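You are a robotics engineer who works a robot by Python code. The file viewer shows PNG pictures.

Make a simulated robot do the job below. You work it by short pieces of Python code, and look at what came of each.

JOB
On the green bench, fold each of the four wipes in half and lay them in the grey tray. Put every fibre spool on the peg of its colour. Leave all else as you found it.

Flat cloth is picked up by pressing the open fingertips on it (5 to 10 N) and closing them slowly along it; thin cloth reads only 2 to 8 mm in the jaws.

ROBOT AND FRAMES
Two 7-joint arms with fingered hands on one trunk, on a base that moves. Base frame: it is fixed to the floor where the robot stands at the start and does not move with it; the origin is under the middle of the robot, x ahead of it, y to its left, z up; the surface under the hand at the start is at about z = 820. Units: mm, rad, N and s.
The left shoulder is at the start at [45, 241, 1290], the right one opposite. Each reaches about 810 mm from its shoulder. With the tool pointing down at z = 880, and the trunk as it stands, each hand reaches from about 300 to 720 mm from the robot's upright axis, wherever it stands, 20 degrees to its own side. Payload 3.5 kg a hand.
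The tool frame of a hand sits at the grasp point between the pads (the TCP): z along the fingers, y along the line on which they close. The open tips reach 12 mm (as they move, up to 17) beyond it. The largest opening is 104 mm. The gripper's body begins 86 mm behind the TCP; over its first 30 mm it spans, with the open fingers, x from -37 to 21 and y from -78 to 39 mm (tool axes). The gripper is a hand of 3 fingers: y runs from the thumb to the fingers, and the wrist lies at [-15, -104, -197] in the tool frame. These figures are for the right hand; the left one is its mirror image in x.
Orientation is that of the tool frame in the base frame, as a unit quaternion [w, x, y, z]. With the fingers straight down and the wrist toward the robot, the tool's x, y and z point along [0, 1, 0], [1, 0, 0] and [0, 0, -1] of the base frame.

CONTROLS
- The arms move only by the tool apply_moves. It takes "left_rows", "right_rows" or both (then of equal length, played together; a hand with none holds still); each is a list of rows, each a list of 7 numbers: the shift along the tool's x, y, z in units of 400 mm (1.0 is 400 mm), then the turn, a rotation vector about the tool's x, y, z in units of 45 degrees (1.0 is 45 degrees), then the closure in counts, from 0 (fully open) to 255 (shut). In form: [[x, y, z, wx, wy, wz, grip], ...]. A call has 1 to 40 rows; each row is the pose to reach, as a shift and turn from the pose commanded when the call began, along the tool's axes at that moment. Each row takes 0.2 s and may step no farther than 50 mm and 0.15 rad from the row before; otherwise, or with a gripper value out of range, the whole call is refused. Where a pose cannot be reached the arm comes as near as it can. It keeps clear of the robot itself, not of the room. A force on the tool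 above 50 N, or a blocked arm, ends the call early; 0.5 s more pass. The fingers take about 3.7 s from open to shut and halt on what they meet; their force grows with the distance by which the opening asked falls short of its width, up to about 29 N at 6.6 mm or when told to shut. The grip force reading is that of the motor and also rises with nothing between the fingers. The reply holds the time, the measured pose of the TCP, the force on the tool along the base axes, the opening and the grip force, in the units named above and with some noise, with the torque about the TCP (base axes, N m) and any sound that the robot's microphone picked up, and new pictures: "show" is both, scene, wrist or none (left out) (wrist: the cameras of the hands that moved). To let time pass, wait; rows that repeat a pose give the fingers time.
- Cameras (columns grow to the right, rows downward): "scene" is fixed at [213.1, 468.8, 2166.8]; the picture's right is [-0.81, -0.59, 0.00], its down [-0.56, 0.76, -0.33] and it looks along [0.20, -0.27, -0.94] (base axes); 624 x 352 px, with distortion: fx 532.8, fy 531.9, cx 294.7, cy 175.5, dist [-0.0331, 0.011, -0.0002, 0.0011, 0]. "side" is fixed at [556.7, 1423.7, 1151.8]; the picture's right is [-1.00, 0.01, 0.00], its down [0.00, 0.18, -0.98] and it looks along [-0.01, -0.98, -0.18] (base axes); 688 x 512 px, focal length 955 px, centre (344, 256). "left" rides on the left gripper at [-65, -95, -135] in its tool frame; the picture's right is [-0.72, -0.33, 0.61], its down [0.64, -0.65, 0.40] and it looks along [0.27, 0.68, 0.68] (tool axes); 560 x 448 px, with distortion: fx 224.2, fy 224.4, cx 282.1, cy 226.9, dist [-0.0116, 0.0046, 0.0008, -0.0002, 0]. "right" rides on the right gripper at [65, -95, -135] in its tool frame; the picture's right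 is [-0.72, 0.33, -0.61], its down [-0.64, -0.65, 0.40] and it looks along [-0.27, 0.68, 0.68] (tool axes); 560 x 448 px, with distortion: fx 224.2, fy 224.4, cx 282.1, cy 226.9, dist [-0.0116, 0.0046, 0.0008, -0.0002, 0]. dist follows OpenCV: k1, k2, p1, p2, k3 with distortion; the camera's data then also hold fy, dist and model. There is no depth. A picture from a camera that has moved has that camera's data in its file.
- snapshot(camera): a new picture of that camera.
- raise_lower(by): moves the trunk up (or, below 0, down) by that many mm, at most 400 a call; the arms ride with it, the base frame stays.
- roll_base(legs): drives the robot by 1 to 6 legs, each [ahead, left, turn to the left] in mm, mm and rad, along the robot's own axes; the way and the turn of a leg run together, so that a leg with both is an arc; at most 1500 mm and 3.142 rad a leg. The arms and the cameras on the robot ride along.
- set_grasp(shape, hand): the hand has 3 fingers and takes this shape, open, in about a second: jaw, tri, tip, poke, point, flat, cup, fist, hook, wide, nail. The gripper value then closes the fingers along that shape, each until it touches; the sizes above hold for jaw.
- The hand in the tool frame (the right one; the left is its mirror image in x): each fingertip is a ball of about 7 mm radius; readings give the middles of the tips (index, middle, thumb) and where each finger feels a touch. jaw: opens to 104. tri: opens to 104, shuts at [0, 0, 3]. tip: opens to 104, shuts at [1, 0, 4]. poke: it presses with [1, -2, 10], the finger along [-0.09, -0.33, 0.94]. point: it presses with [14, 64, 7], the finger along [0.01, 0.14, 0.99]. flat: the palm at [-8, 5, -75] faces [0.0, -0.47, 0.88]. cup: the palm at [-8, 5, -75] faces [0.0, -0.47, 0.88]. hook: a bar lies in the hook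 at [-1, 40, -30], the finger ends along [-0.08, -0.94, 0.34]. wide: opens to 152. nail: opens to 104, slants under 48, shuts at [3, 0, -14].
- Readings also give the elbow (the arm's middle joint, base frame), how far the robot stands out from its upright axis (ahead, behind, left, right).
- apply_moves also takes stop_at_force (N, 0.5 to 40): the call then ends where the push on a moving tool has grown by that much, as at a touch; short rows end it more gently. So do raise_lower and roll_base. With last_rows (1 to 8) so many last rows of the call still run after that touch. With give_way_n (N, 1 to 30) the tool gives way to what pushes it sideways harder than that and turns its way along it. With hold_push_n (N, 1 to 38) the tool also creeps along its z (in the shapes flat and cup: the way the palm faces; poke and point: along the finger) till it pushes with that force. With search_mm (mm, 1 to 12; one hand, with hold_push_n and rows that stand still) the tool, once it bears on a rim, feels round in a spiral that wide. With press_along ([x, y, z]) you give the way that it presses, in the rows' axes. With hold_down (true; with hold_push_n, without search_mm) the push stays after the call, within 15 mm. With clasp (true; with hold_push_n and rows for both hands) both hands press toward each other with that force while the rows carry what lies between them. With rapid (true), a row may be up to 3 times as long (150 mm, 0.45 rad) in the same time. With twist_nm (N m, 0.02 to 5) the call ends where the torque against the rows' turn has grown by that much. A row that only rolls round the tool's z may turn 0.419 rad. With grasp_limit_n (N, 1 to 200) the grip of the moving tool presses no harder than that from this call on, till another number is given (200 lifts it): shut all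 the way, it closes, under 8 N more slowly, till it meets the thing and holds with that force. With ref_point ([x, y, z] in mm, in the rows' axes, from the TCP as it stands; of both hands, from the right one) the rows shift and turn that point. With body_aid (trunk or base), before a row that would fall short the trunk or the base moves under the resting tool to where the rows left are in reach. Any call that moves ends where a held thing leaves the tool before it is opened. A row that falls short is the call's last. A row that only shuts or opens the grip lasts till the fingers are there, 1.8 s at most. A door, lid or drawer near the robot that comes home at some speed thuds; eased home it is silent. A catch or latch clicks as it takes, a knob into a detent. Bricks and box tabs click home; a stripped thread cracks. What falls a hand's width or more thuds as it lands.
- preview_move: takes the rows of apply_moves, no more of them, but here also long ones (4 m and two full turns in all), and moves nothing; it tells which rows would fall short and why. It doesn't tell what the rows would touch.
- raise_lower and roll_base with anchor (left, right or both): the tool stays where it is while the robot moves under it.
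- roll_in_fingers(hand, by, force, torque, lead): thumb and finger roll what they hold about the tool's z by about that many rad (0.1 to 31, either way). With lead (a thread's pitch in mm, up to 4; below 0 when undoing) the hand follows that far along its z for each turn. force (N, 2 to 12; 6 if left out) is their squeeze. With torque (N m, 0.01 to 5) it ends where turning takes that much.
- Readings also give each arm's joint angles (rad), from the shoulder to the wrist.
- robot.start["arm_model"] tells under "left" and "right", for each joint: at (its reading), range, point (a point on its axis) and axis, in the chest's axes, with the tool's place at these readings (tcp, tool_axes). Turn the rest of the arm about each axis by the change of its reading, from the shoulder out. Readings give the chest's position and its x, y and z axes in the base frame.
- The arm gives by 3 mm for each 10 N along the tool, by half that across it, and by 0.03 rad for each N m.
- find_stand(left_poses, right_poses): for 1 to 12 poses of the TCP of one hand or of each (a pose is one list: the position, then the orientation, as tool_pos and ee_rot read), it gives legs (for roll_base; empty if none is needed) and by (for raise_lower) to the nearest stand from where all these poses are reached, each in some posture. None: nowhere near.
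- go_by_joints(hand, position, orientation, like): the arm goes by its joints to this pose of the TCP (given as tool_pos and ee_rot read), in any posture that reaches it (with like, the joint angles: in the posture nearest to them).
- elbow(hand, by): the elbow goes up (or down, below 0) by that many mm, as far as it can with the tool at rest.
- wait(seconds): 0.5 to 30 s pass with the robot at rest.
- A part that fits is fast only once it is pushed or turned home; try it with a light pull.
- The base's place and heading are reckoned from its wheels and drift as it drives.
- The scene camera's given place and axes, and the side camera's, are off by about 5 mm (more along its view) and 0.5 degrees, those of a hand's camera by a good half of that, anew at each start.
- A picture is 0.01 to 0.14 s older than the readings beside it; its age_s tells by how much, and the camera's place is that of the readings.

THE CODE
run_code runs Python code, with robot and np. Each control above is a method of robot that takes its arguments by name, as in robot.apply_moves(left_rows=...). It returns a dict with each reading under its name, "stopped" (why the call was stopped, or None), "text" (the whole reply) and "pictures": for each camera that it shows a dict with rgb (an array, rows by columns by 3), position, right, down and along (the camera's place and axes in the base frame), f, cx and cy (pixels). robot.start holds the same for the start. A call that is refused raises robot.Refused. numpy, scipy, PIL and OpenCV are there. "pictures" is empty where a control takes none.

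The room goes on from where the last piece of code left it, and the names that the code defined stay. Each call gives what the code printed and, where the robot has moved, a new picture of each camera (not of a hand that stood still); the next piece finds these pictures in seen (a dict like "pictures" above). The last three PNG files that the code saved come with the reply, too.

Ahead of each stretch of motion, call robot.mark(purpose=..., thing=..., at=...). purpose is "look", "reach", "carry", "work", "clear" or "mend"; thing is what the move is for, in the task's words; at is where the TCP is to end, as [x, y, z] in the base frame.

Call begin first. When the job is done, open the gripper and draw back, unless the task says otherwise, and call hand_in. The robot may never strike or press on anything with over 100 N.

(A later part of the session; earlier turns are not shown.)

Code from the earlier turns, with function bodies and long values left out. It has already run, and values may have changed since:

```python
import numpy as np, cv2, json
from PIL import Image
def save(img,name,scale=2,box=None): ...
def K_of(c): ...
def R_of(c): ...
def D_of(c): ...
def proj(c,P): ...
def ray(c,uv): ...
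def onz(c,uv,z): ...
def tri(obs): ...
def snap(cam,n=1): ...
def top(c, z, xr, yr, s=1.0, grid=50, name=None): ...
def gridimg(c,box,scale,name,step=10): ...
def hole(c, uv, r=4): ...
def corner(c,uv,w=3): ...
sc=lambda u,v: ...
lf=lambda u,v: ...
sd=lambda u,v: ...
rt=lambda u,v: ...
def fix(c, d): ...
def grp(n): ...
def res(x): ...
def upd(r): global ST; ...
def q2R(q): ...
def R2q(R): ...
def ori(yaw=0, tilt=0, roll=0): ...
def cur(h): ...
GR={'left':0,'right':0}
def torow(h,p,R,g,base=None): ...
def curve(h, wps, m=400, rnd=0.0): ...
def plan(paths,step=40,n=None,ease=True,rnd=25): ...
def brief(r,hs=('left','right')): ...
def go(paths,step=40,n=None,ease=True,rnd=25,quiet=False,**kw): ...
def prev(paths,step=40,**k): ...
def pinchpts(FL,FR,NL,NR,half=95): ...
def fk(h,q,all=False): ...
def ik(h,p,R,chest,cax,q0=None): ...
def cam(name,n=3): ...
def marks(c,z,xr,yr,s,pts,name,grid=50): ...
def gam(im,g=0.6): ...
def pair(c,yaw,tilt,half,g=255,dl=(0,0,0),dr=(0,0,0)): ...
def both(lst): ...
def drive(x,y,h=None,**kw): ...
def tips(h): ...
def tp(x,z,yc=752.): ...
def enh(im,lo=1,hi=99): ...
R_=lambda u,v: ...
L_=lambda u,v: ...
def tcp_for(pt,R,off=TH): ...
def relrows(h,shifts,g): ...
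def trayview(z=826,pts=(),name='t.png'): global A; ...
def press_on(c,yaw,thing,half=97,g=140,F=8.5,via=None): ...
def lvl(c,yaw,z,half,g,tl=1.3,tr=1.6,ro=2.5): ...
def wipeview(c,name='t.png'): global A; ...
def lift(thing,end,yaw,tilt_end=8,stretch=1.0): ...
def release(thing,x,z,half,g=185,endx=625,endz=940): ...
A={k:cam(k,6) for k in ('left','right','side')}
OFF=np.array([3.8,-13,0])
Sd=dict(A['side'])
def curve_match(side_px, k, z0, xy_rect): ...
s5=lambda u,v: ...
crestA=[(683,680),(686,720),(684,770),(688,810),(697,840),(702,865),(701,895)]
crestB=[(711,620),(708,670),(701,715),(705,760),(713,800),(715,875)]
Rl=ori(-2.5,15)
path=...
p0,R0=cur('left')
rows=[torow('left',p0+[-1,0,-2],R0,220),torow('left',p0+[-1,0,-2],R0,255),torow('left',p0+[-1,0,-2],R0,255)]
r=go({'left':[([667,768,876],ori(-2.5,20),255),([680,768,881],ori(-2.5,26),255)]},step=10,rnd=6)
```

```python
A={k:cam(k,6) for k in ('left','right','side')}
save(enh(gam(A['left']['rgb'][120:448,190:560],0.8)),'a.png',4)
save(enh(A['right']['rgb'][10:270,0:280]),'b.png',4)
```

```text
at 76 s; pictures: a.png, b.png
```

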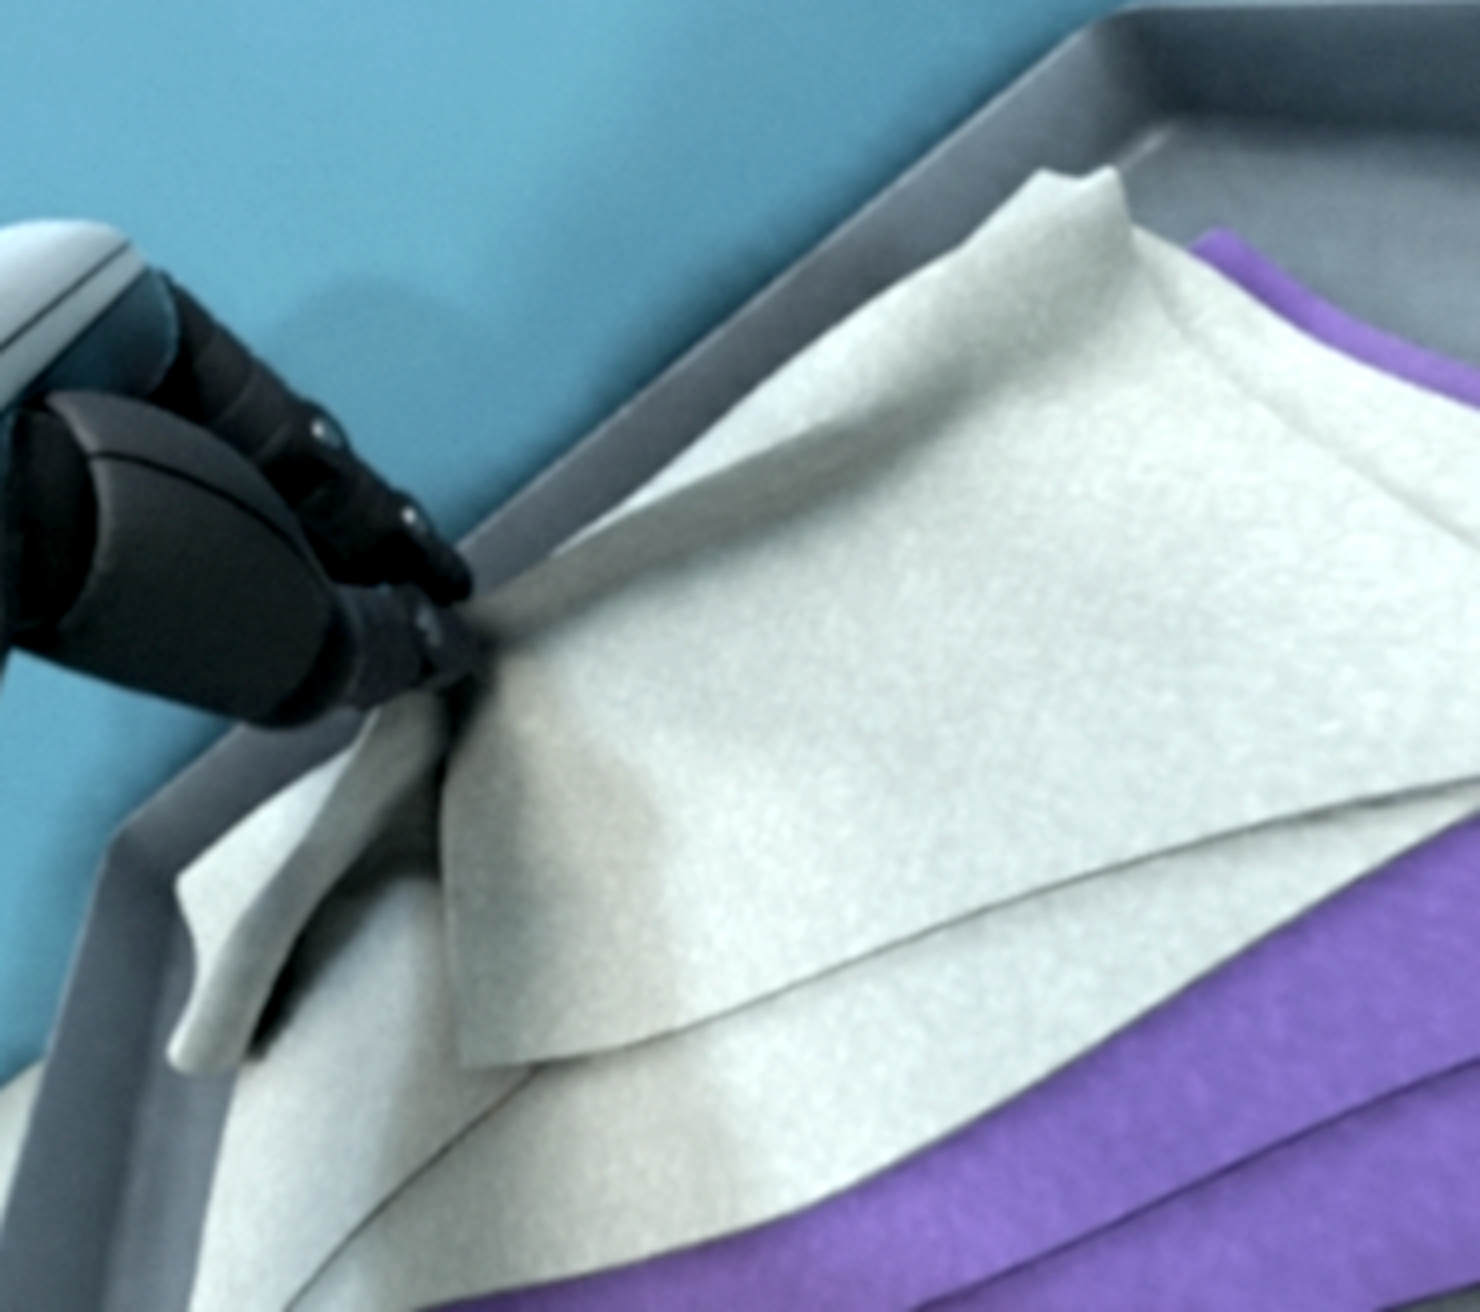

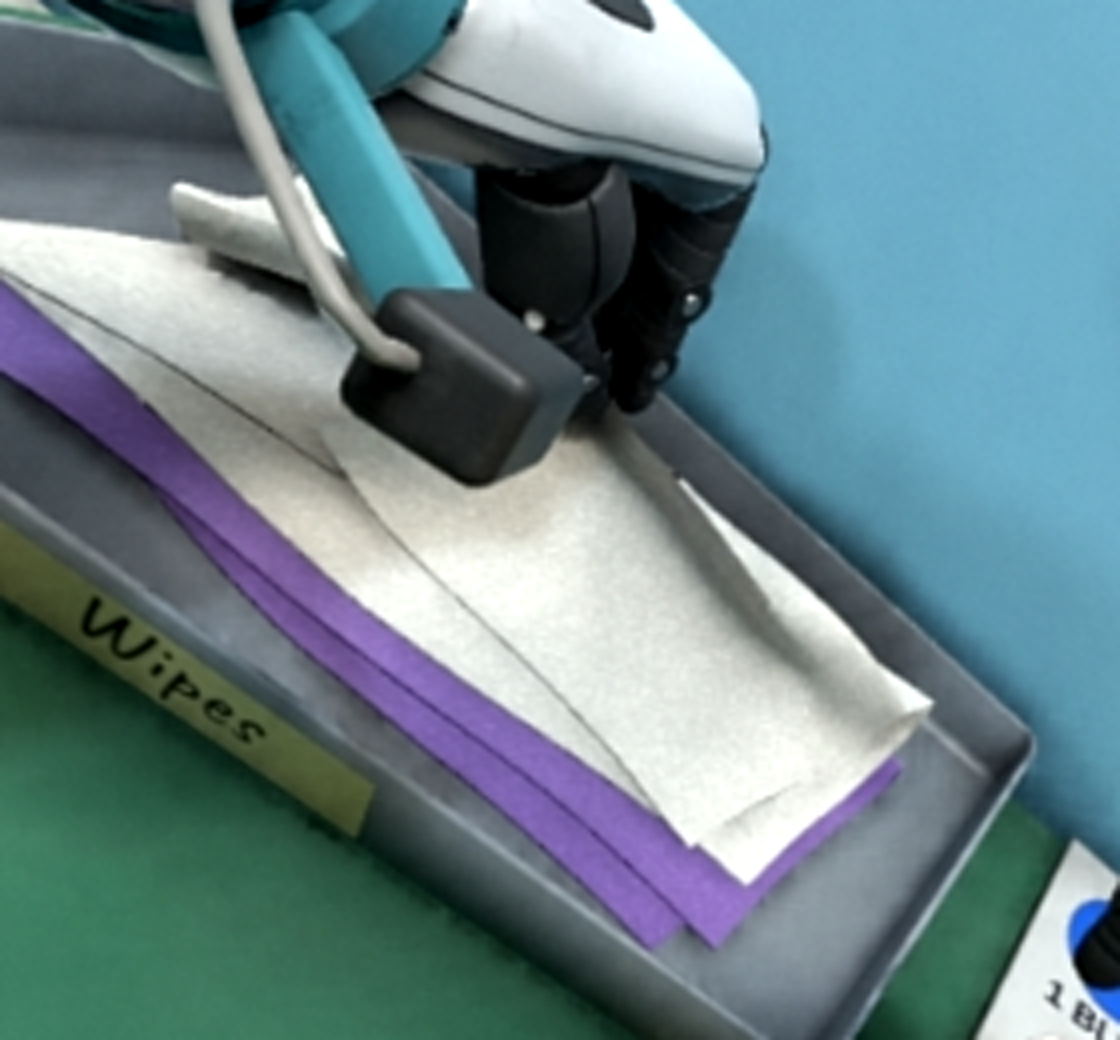

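```python
robot.mark(purpose='mend',thing='white wipe',at=[657.,768.,852.])
r=go({'left':[([668,768,868],ori(-2.5,21),255),([657,768,852],ori(-2.5,15),255)]},step=10,rnd=6)
trayview(840)
save(A['side']['rgb'],'a.png',5,(100,380,380,512))
```

```text
t 77.7 stopped None base [31.7, 739.7, 0.01]
  left [657.8, 767.5, 852.0] F [-0.1, 0.8, 0.1] open 0.0 gf 8.9 tips [[-5.9, 2.3, 3.9], [11.5, 0.3, 4.6], [0.4, -9.5, 4.5]] elb [288.0, 955.0, 1075.0]
  > left joints allow a turn about the tool's z of: [0.698, -0.698]
at 78 s; pictures: scene, left, side, t.png, a.png
```

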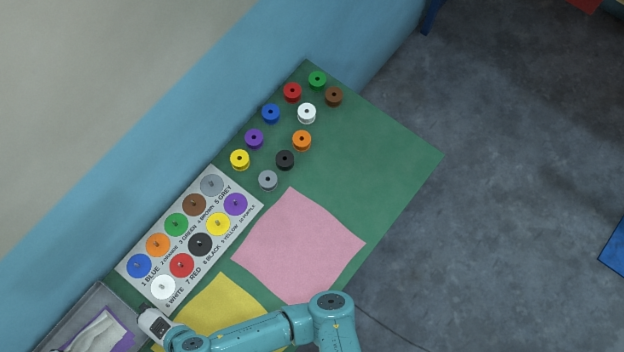

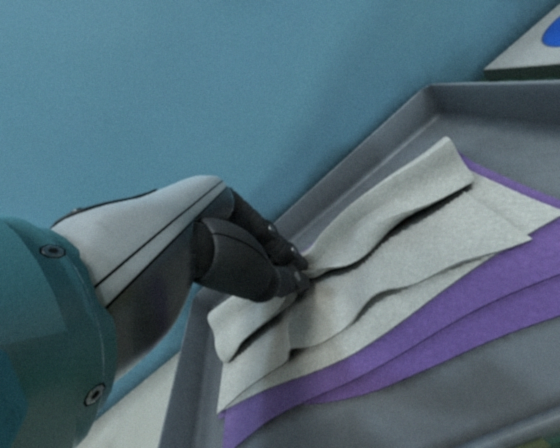

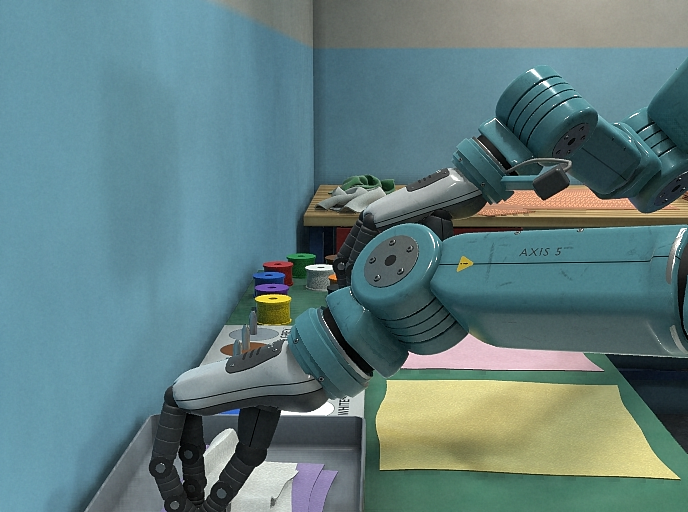

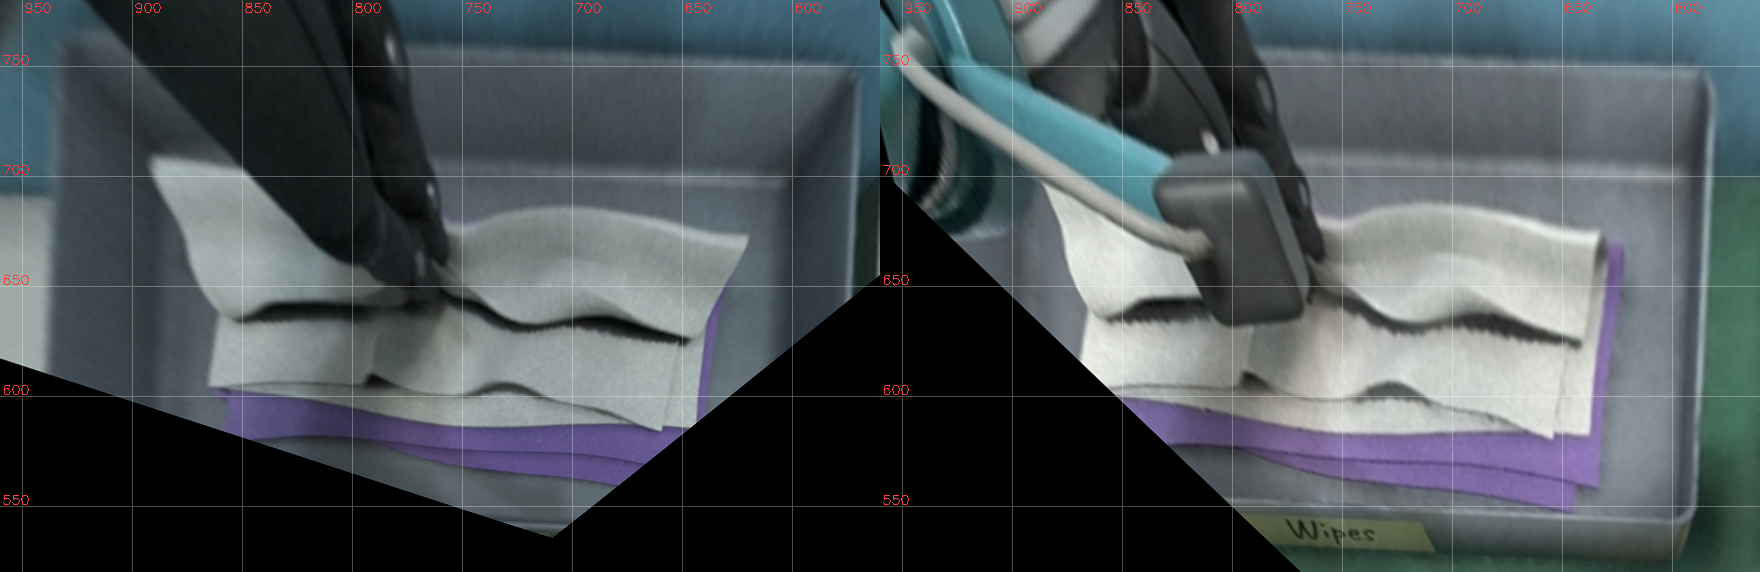

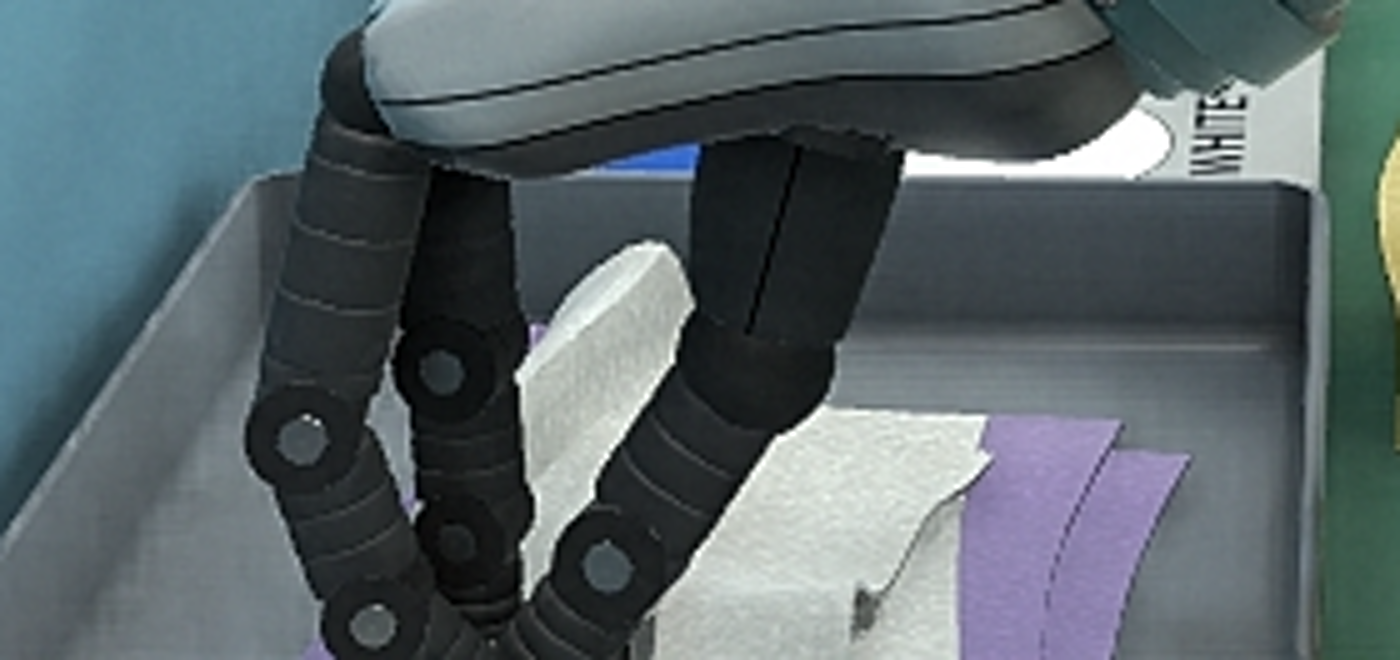

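```python
robot.mark(purpose='mend',thing='white wipe',at=tp(635,925))
r=upd(robot.apply_moves(left_rows=[[0,0,0,0,0,0,210]])); GR['left']=210
w=pair(tp(635,925),-2.5,12,95,180)
r=go({'left':[([657,768,895],ori(-2.5,15),200),([650,800,920],ori(-2.5,13),180),w[0]],'right':[([520,572,945],ori(-2.5,10),180),([560,600,940],ori(-2.5,11),180),w[1]]},step=28,rnd=15)
trayview(845)
A={k:cam(k,6) for k in ('left','right','side')}
save(enh(A['right']['rgb'][110:420,0:290]),'a.png',4)
save(enh(A['left']['rgb'][100:400,280:560]),'b.png',4)
```

```text
t 81.3 stopped None base [31.7, 739.7, 0.01]
  left [638.6, 847.3, 925.1] F [-0.3, 0.4, -0.5] open 28.7 gf 0.2 tips [[-6.3, 22.2, 4.2], [10.6, 21.9, 3.8], [0.4, -22.9, 2.6]] elb [281.0, 1044.0, 1077.0]
  right [630.3, 657.9, 924.3] F [0.1, 0.1, -0.1] open 29.0 gf 0.0 tips [[6.1, 22.9, 4.1], [-11.2, 22.2, 4.0], [-0.4, -22.5, 3.1]] elb [284.0, 459.0, 1070.0]
  > left joints allow a turn about the tool's z of: [1.571, -1.571]
  > right joints allow a turn about the tool's z of: [1.396, -1.745]
at 81 s; pictures: scene, right, left, side, t.png, a.png, b.png
```

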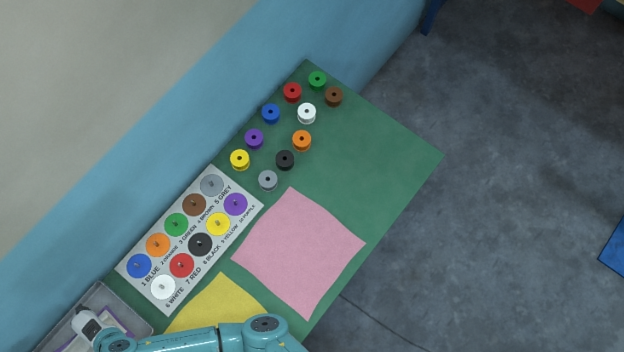

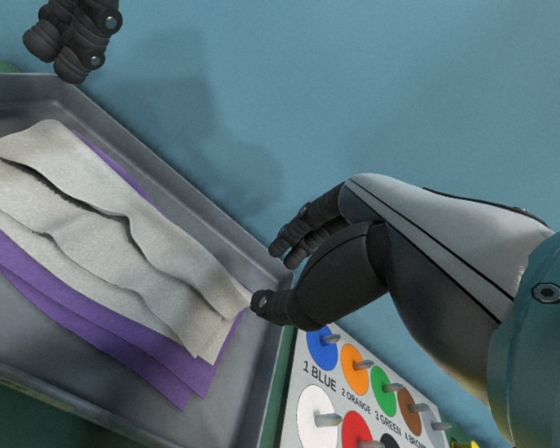

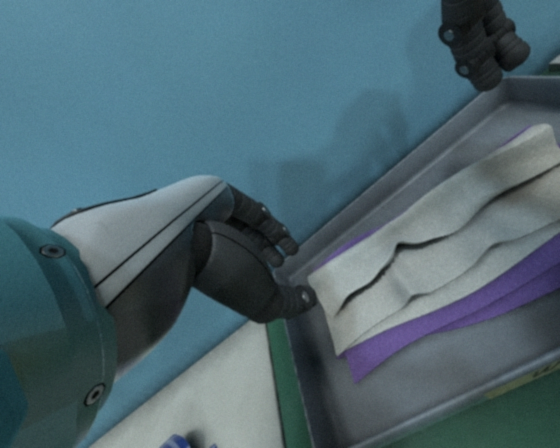

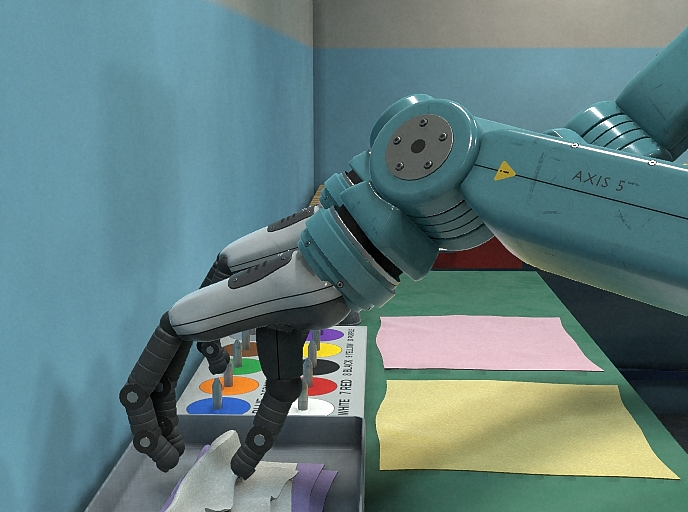

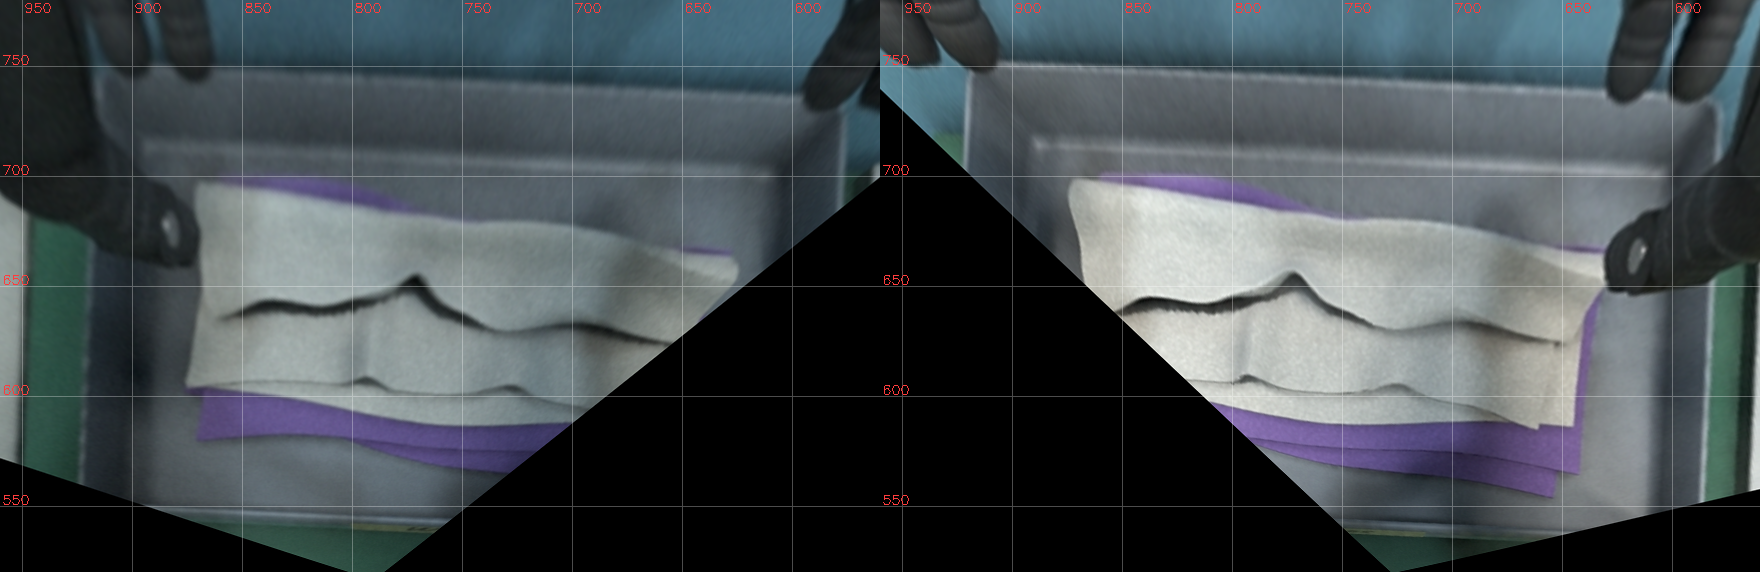

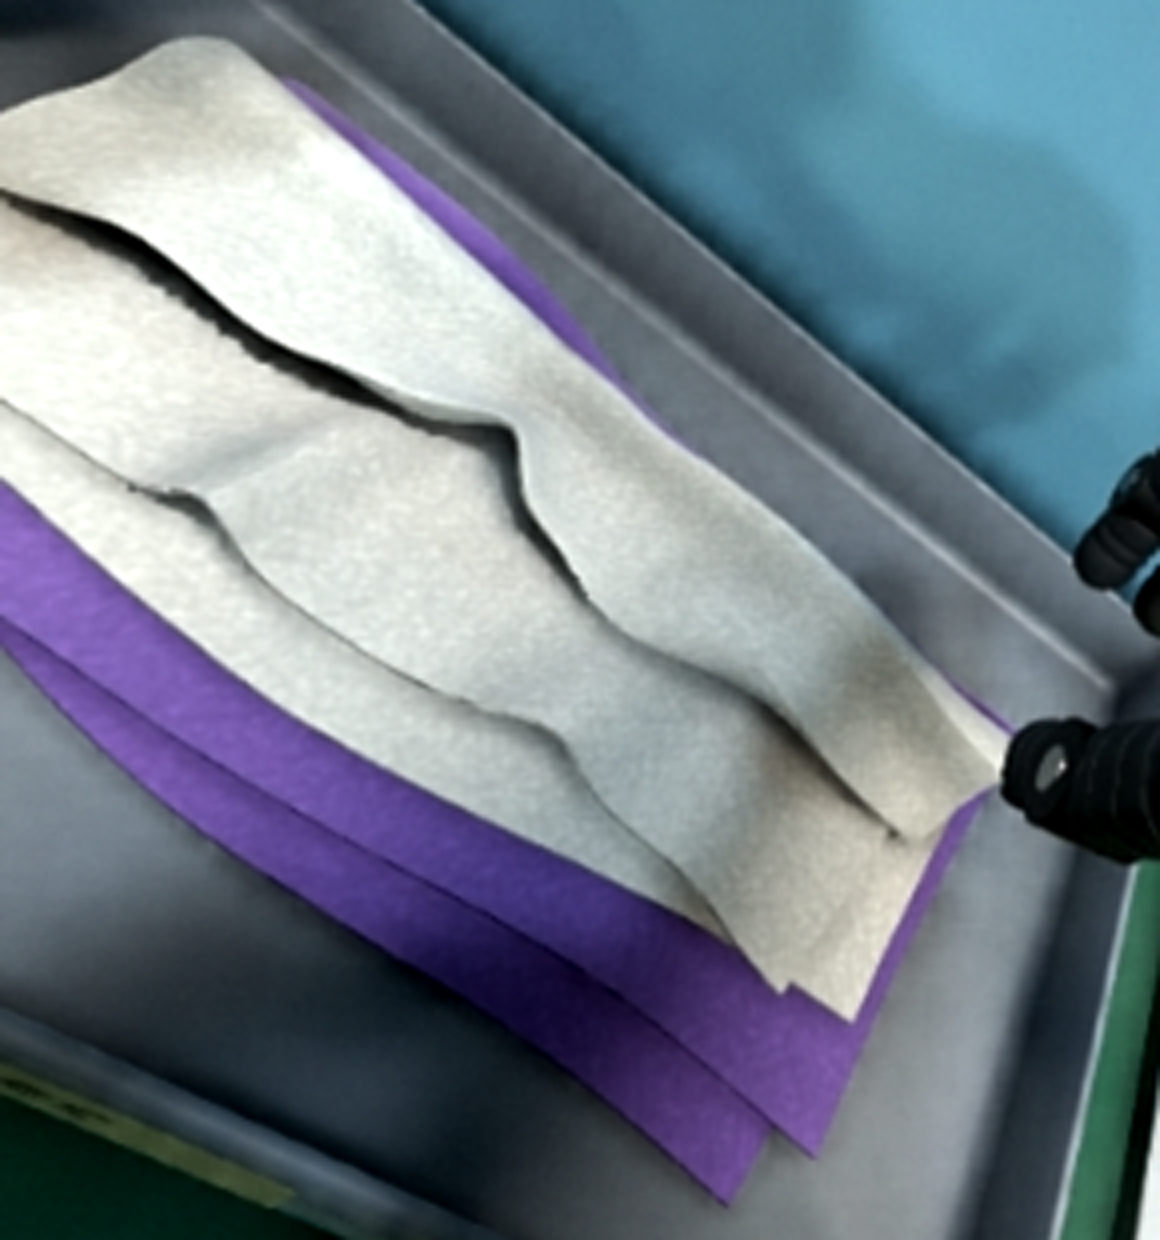

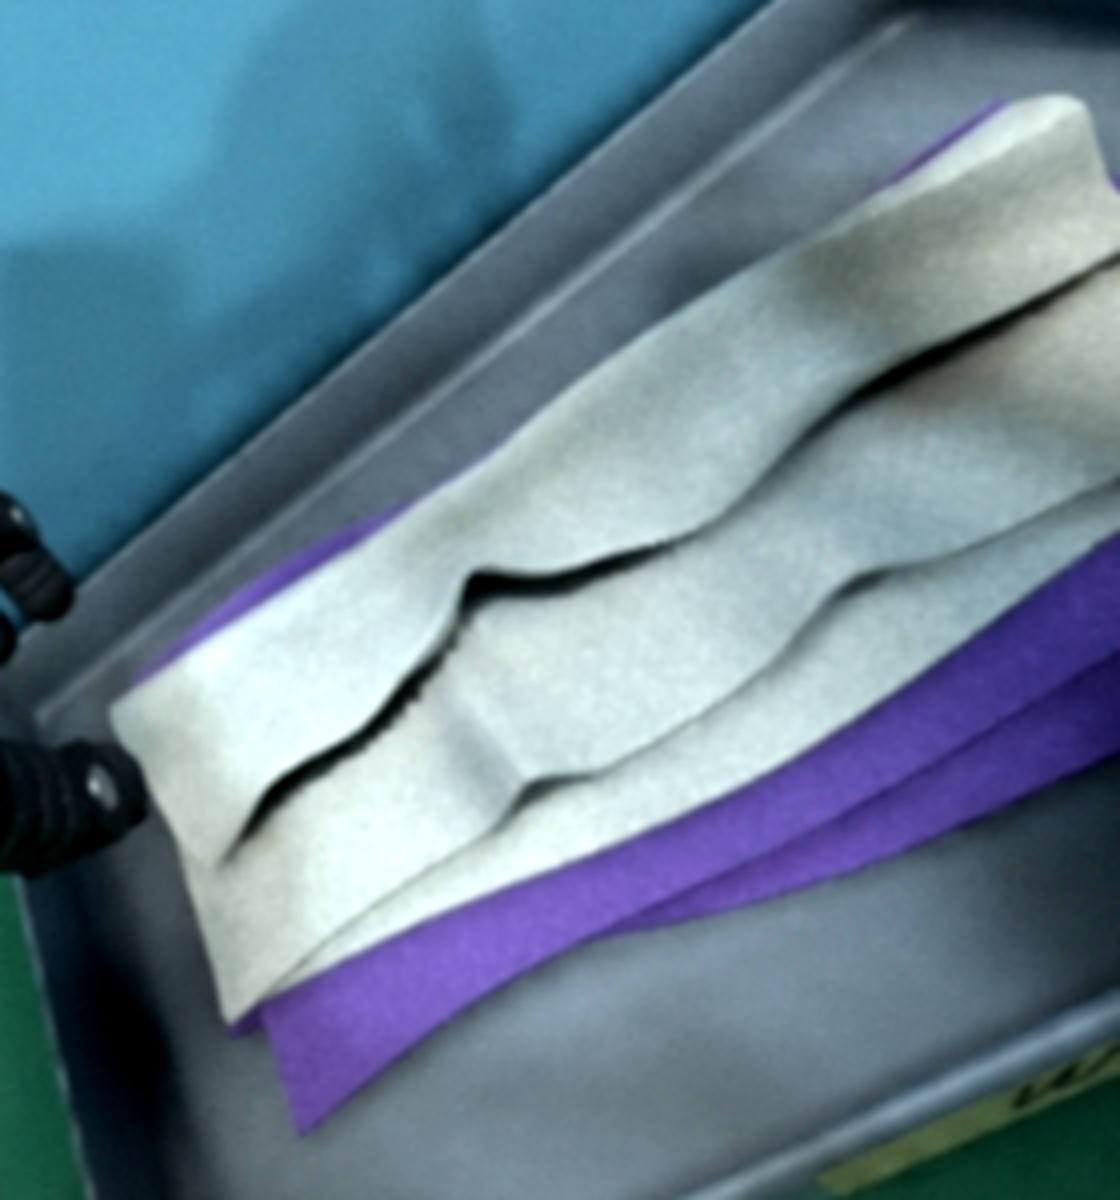

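```python
Sd=dict(A['side']); Sd['position']=Sd['position']+OFF
Rr=lambda u,v:np.array((u/4-0.4,110+v/4-0.4)); Ll=lambda u,v:np.array((280+u/4-0.4,100+v/4-0.4))
print('apex R',tri([(Sd,np.array((231,429.8))),(A['left'],Ll(1072,98))]))
print('apex L',tri([(A['right'],Rr(200,38)),(A['left'],Ll(110,718))]))
print('mid peak',tri([(A['right'],Rr(512,425)),(A['left'],Ll(470,572))]))
print('wrinkle',tri([(A['right'],Rr(190,490)),(A['left'],Ll(535,778))]),tri([(A['right'],Rr(555,735)),(A['left'],Ll(850,578))]))
gridimg(A['side'],(150,415,350,512),8,'a.png')
# plane-sweep height map from the two hand cameras
zs=np.arange(822,875,1.0); cost=[]
for z in zs:
    a=top(A['left'],z,(560,730),(610,900),1.5,grid=0).astype(np.float32).mean(2); b=top(A['right'],z,(560,730),(610,900),1.5,grid=0).astype(np.float32).mean(2)
    f=lambda g:(lambda h:h/np.sqrt(cv2.GaussianBlur(h*h,(0,0),6)+1))(cv2.GaussianBlur(g,(0,0),1.2)-cv2.GaussianBlur(g,(0,0),5))
    cost.append(cv2.GaussianBlur((f(a)-f(b))**2,(0,0),8))
Z=zs[np.argmin(cost,0)]
im=cv2.applyColorMap(((Z-822)/53*255).astype(np.uint8),cv2.COLORMAP_JET)[...,::-1]
Image.fromarray(cv2.resize(np.ascontiguousarray(im),None,fx=3,fy=3,interpolation=cv2.INTER_NEAREST)).save('b.png')
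for y in (860,845,830,770,690,675,660): print(y,[(x,int(Z[int((730-x)*1.5),int((900-y)*1.5)])) for x in range(610,705,10)])
```

```text
apex R (array([647.88167104, 633.68928226, 855.40671802]), [array([0.16, 0.16]), array([-0.19, -0.19])])
apex L (array([687.94506732, 868.62076664, 851.52903775]), [array([-0.19,  0.15]), array([-0.11, -0.14])])
mid peak (array([654.07724613, 771.17205957, 848.38895177]), [array([-0.48,  0.47]), array([-0.42, -0.44])])
wrinkle (array([605.36371978, 791.84406624, 853.68713125]), [array([-0.88,  0.69]), array([-0.6 , -0.66])]) (array([610.79798218, 723.44744593, 833.38126205]), [array([-0.07,  0.09]), array([-0.1 , -0.08])])
860 [(610, 855), (620, 845), (630, 842), (640, 838), (650, 846), (660, 844), (670, 847), (680, 850), (690, 843), (700, 837)]
845 [(610, 869), (620, 859), (630, 853), (640, 851), (650, 846), (660, 843), (670, 844), (680, 849), (690, 845), (700, 845)]
830 [(610, 874), (620, 863), (630, 832), (640, 829), (650, 849), (660, 825), (670, 822), (680, 847), (690, 843), (700, 834)]
770 [(610, 822), (620, 830), (630, 831), (640, 832), (650, 829), (660, 846), (670, 840), (680, 837), (690, 874), (700, 839)]
690 [(610, 827), (620, 829), (630, 829), (640, 825), (650, 845), (660, 848), (670, 845), (680, 841), (690, 835), (700, 860)]
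675 [(610, 856), (620, 844), (630, 830), (640, 827), (650, 823), (660, 846), (670, 844), (680, 840), (690, 833), (700, 827)]
660 [(610, 826), (620, 840), (630, 829), (640, 825), (650, 850), (660, 847), (670, 870), (680, 874), (690, 869), (700, 855)]
at 81 s; pictures: a.png, b.png
```

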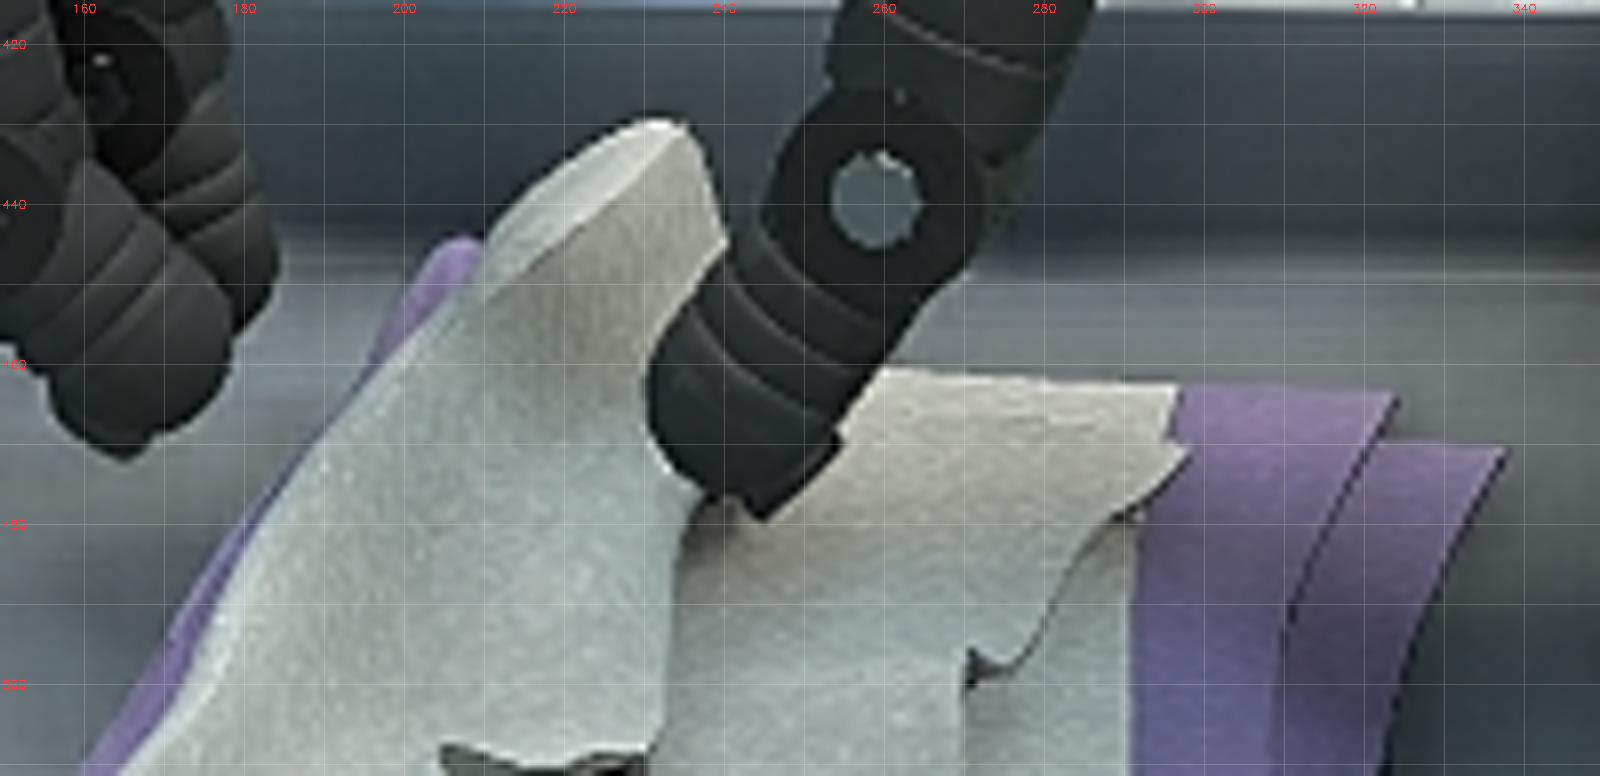

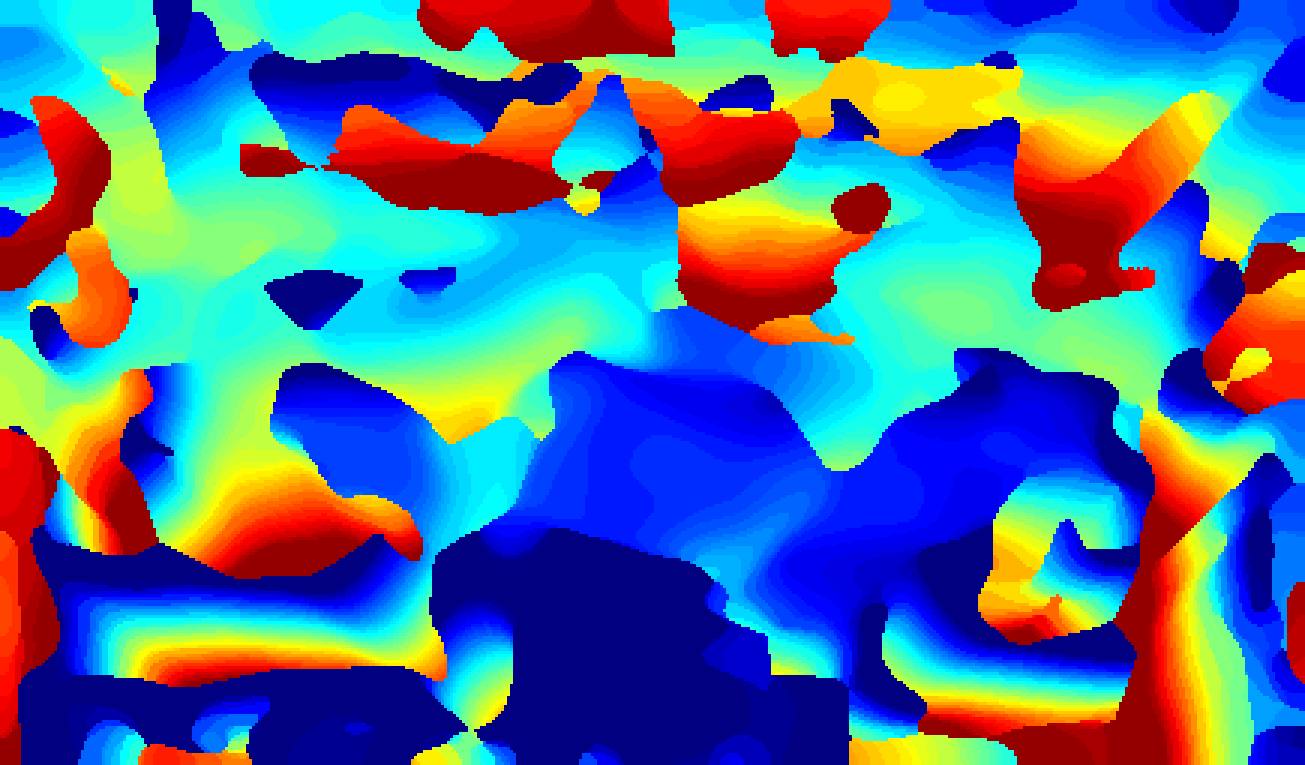

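```python
robot.mark(purpose='mend',thing='white wipe',at=[645.,757.,852.])
YL,YR=-8,0
Rl=ori(YL,20); Rr_=ori(YR,20)
path={'left':[([644,846,880],Rl,152),([648,845,851.5],Rl,152)],'right':[([635,665,880],Rr_,152),([639,667,851.5],Rr_,152)]}
r=go(path,step=20,rnd=10)
print(tips('left').round(1),tips('right').round(1))
trayview(842,[tips('left')[2],tips('right')[2]])
save(A['side']['rgb'],'a.png',5,(100,380,380,512))
```

```text
t 83.2 stopped None base [31.7, 739.7, 0.01]
  left [648.7, 844.8, 851.3] F [0.1, 1.0, 0.1] open 39.8 gf 0.1 tips [[-6.0, 29.0, 4.0], [10.8, 28.2, 3.8], [-0.3, -28.7, 3.1]] elb [259.0, 1036.0, 1055.0]
  right [639.2, 667.5, 851.4] F [-0.1, 0.6, 0.2] open 40.2 gf 0.1 tips [[6.0, 28.0, 4.1], [-11.1, 28.0, 4.3], [-1.1, -27.4, 2.8]] elb [263.0, 474.0, 1050.0]
  > left joints allow a turn about the tool's z of: [0.698, -1.396]
  > right joints allow a turn about the tool's z of: [1.222, -0.873]
[[676.2 835.  857.5]
 [677.7 851.7 857.5]
 [623.  848.  838.5]] [[666.9 673.5 857.2]
 [667.  656.4 857. ]
 [614.4 666.4 839.3]]
at 83 s; pictures: scene, right, left, side, t.png, a.png
```

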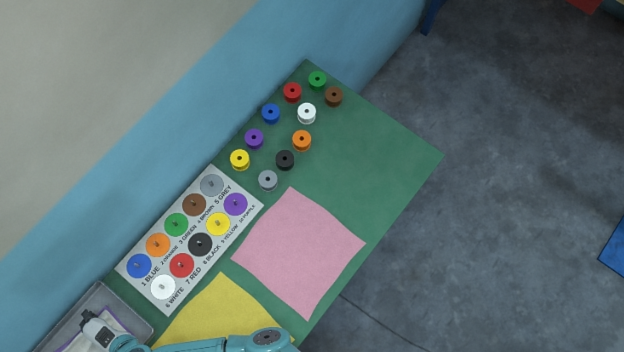

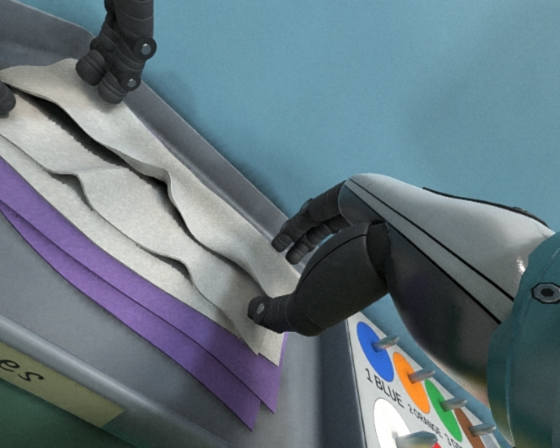

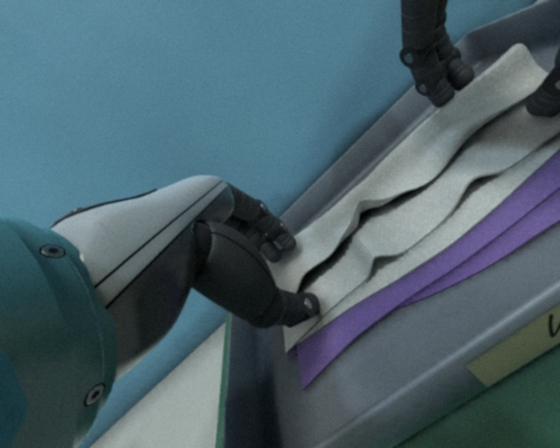

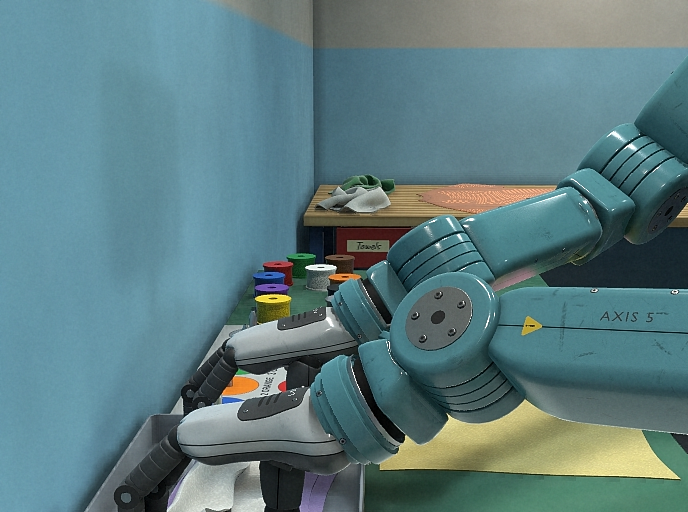

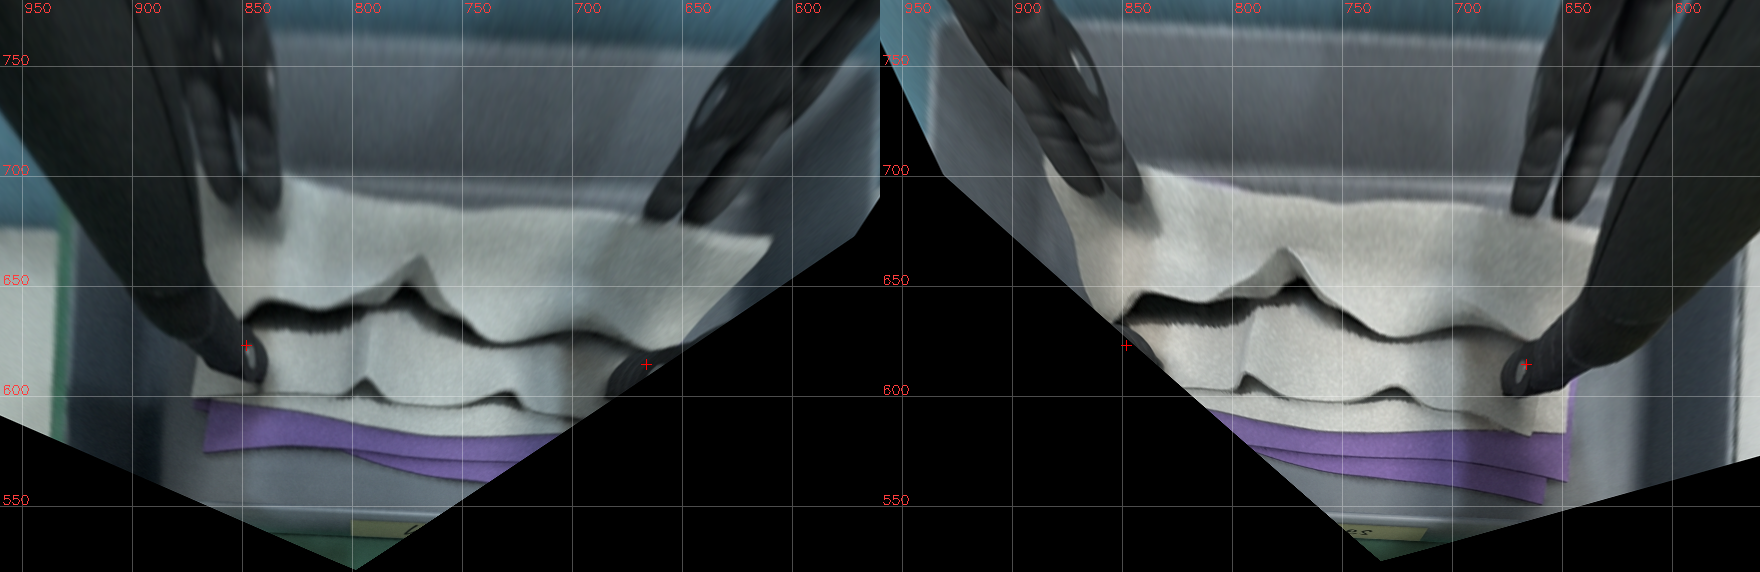

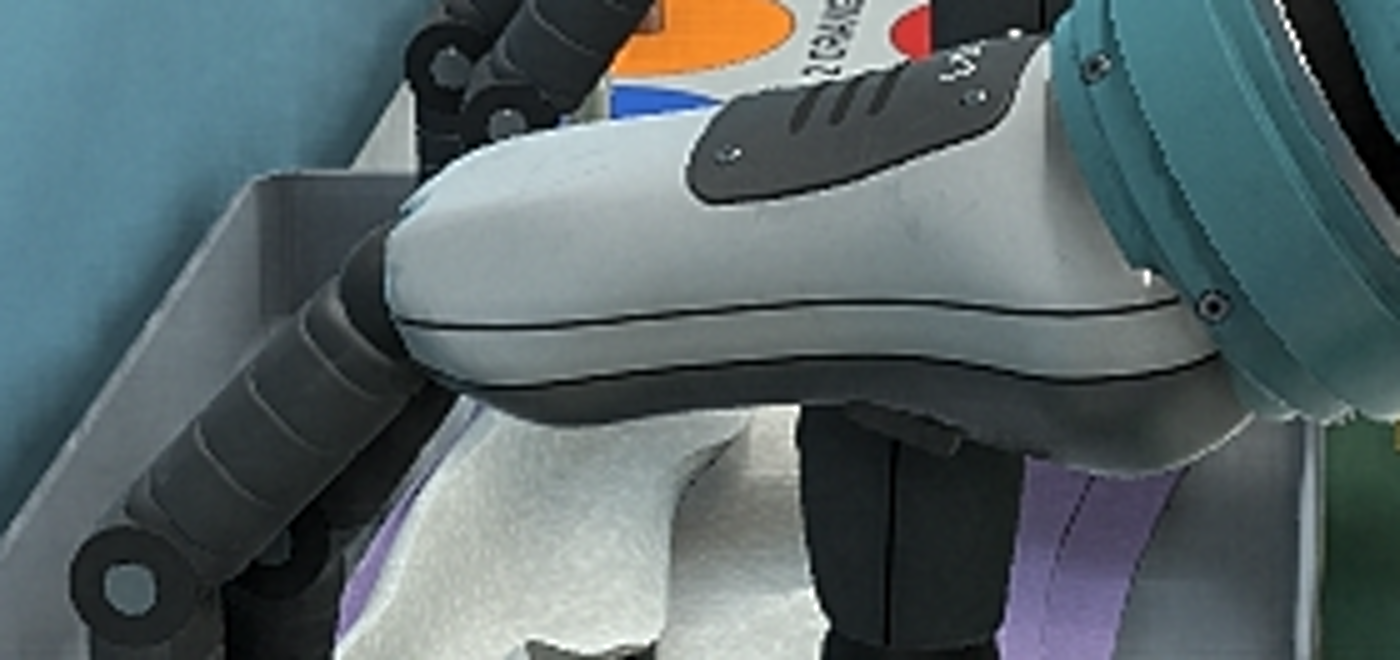

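```python
robot.mark(purpose='mend',thing='white wipe',at=[656.,757.,848.])
t=np.linspace(0,1,8)[1:]
sh=[np.array([12*min(1,1.4*k),0,-3.5*k]) for k in t]+[np.array([12,0,-3.5])]
r=upd(robot.apply_moves(left_rows=relrows('left',sh,255),right_rows=relrows('right',sh,255),grasp_limit_n=12)); brief(r); GR.update(left=255,right=255)
trayview(845)
save(A['side']['rgb'],'a.png',5,(100,380,380,512))
```

```text
t 85.2 stopped None base [31.7, 739.7, 0.01]
  left [661.0, 844.9, 848.1] F [-0.4, 0.8, 0.1] open 0.0 gf 12.2 tips [[-7.1, 3.7, 4.4], [10.8, 1.3, 5.1], [-0.5, -10.1, 4.2]] elb [267.0, 1027.0, 1060.0]
  right [650.7, 668.0, 848.9] F [-1.1, 1.6, 2.3] open 0.0 gf 11.7 tips [[5.5, 3.3, 4.5], [-11.5, 4.2, 4.1], [-1.4, -11.4, 4.1]] elb [270.0, 482.0, 1055.0]
  > left joints allow a turn about the tool's z of: [0.524, -1.222]
  > right joints allow a turn about the tool's z of: [1.047, -0.873]
at 85 s; pictures: scene, right, left, side, t.png, a.png
```

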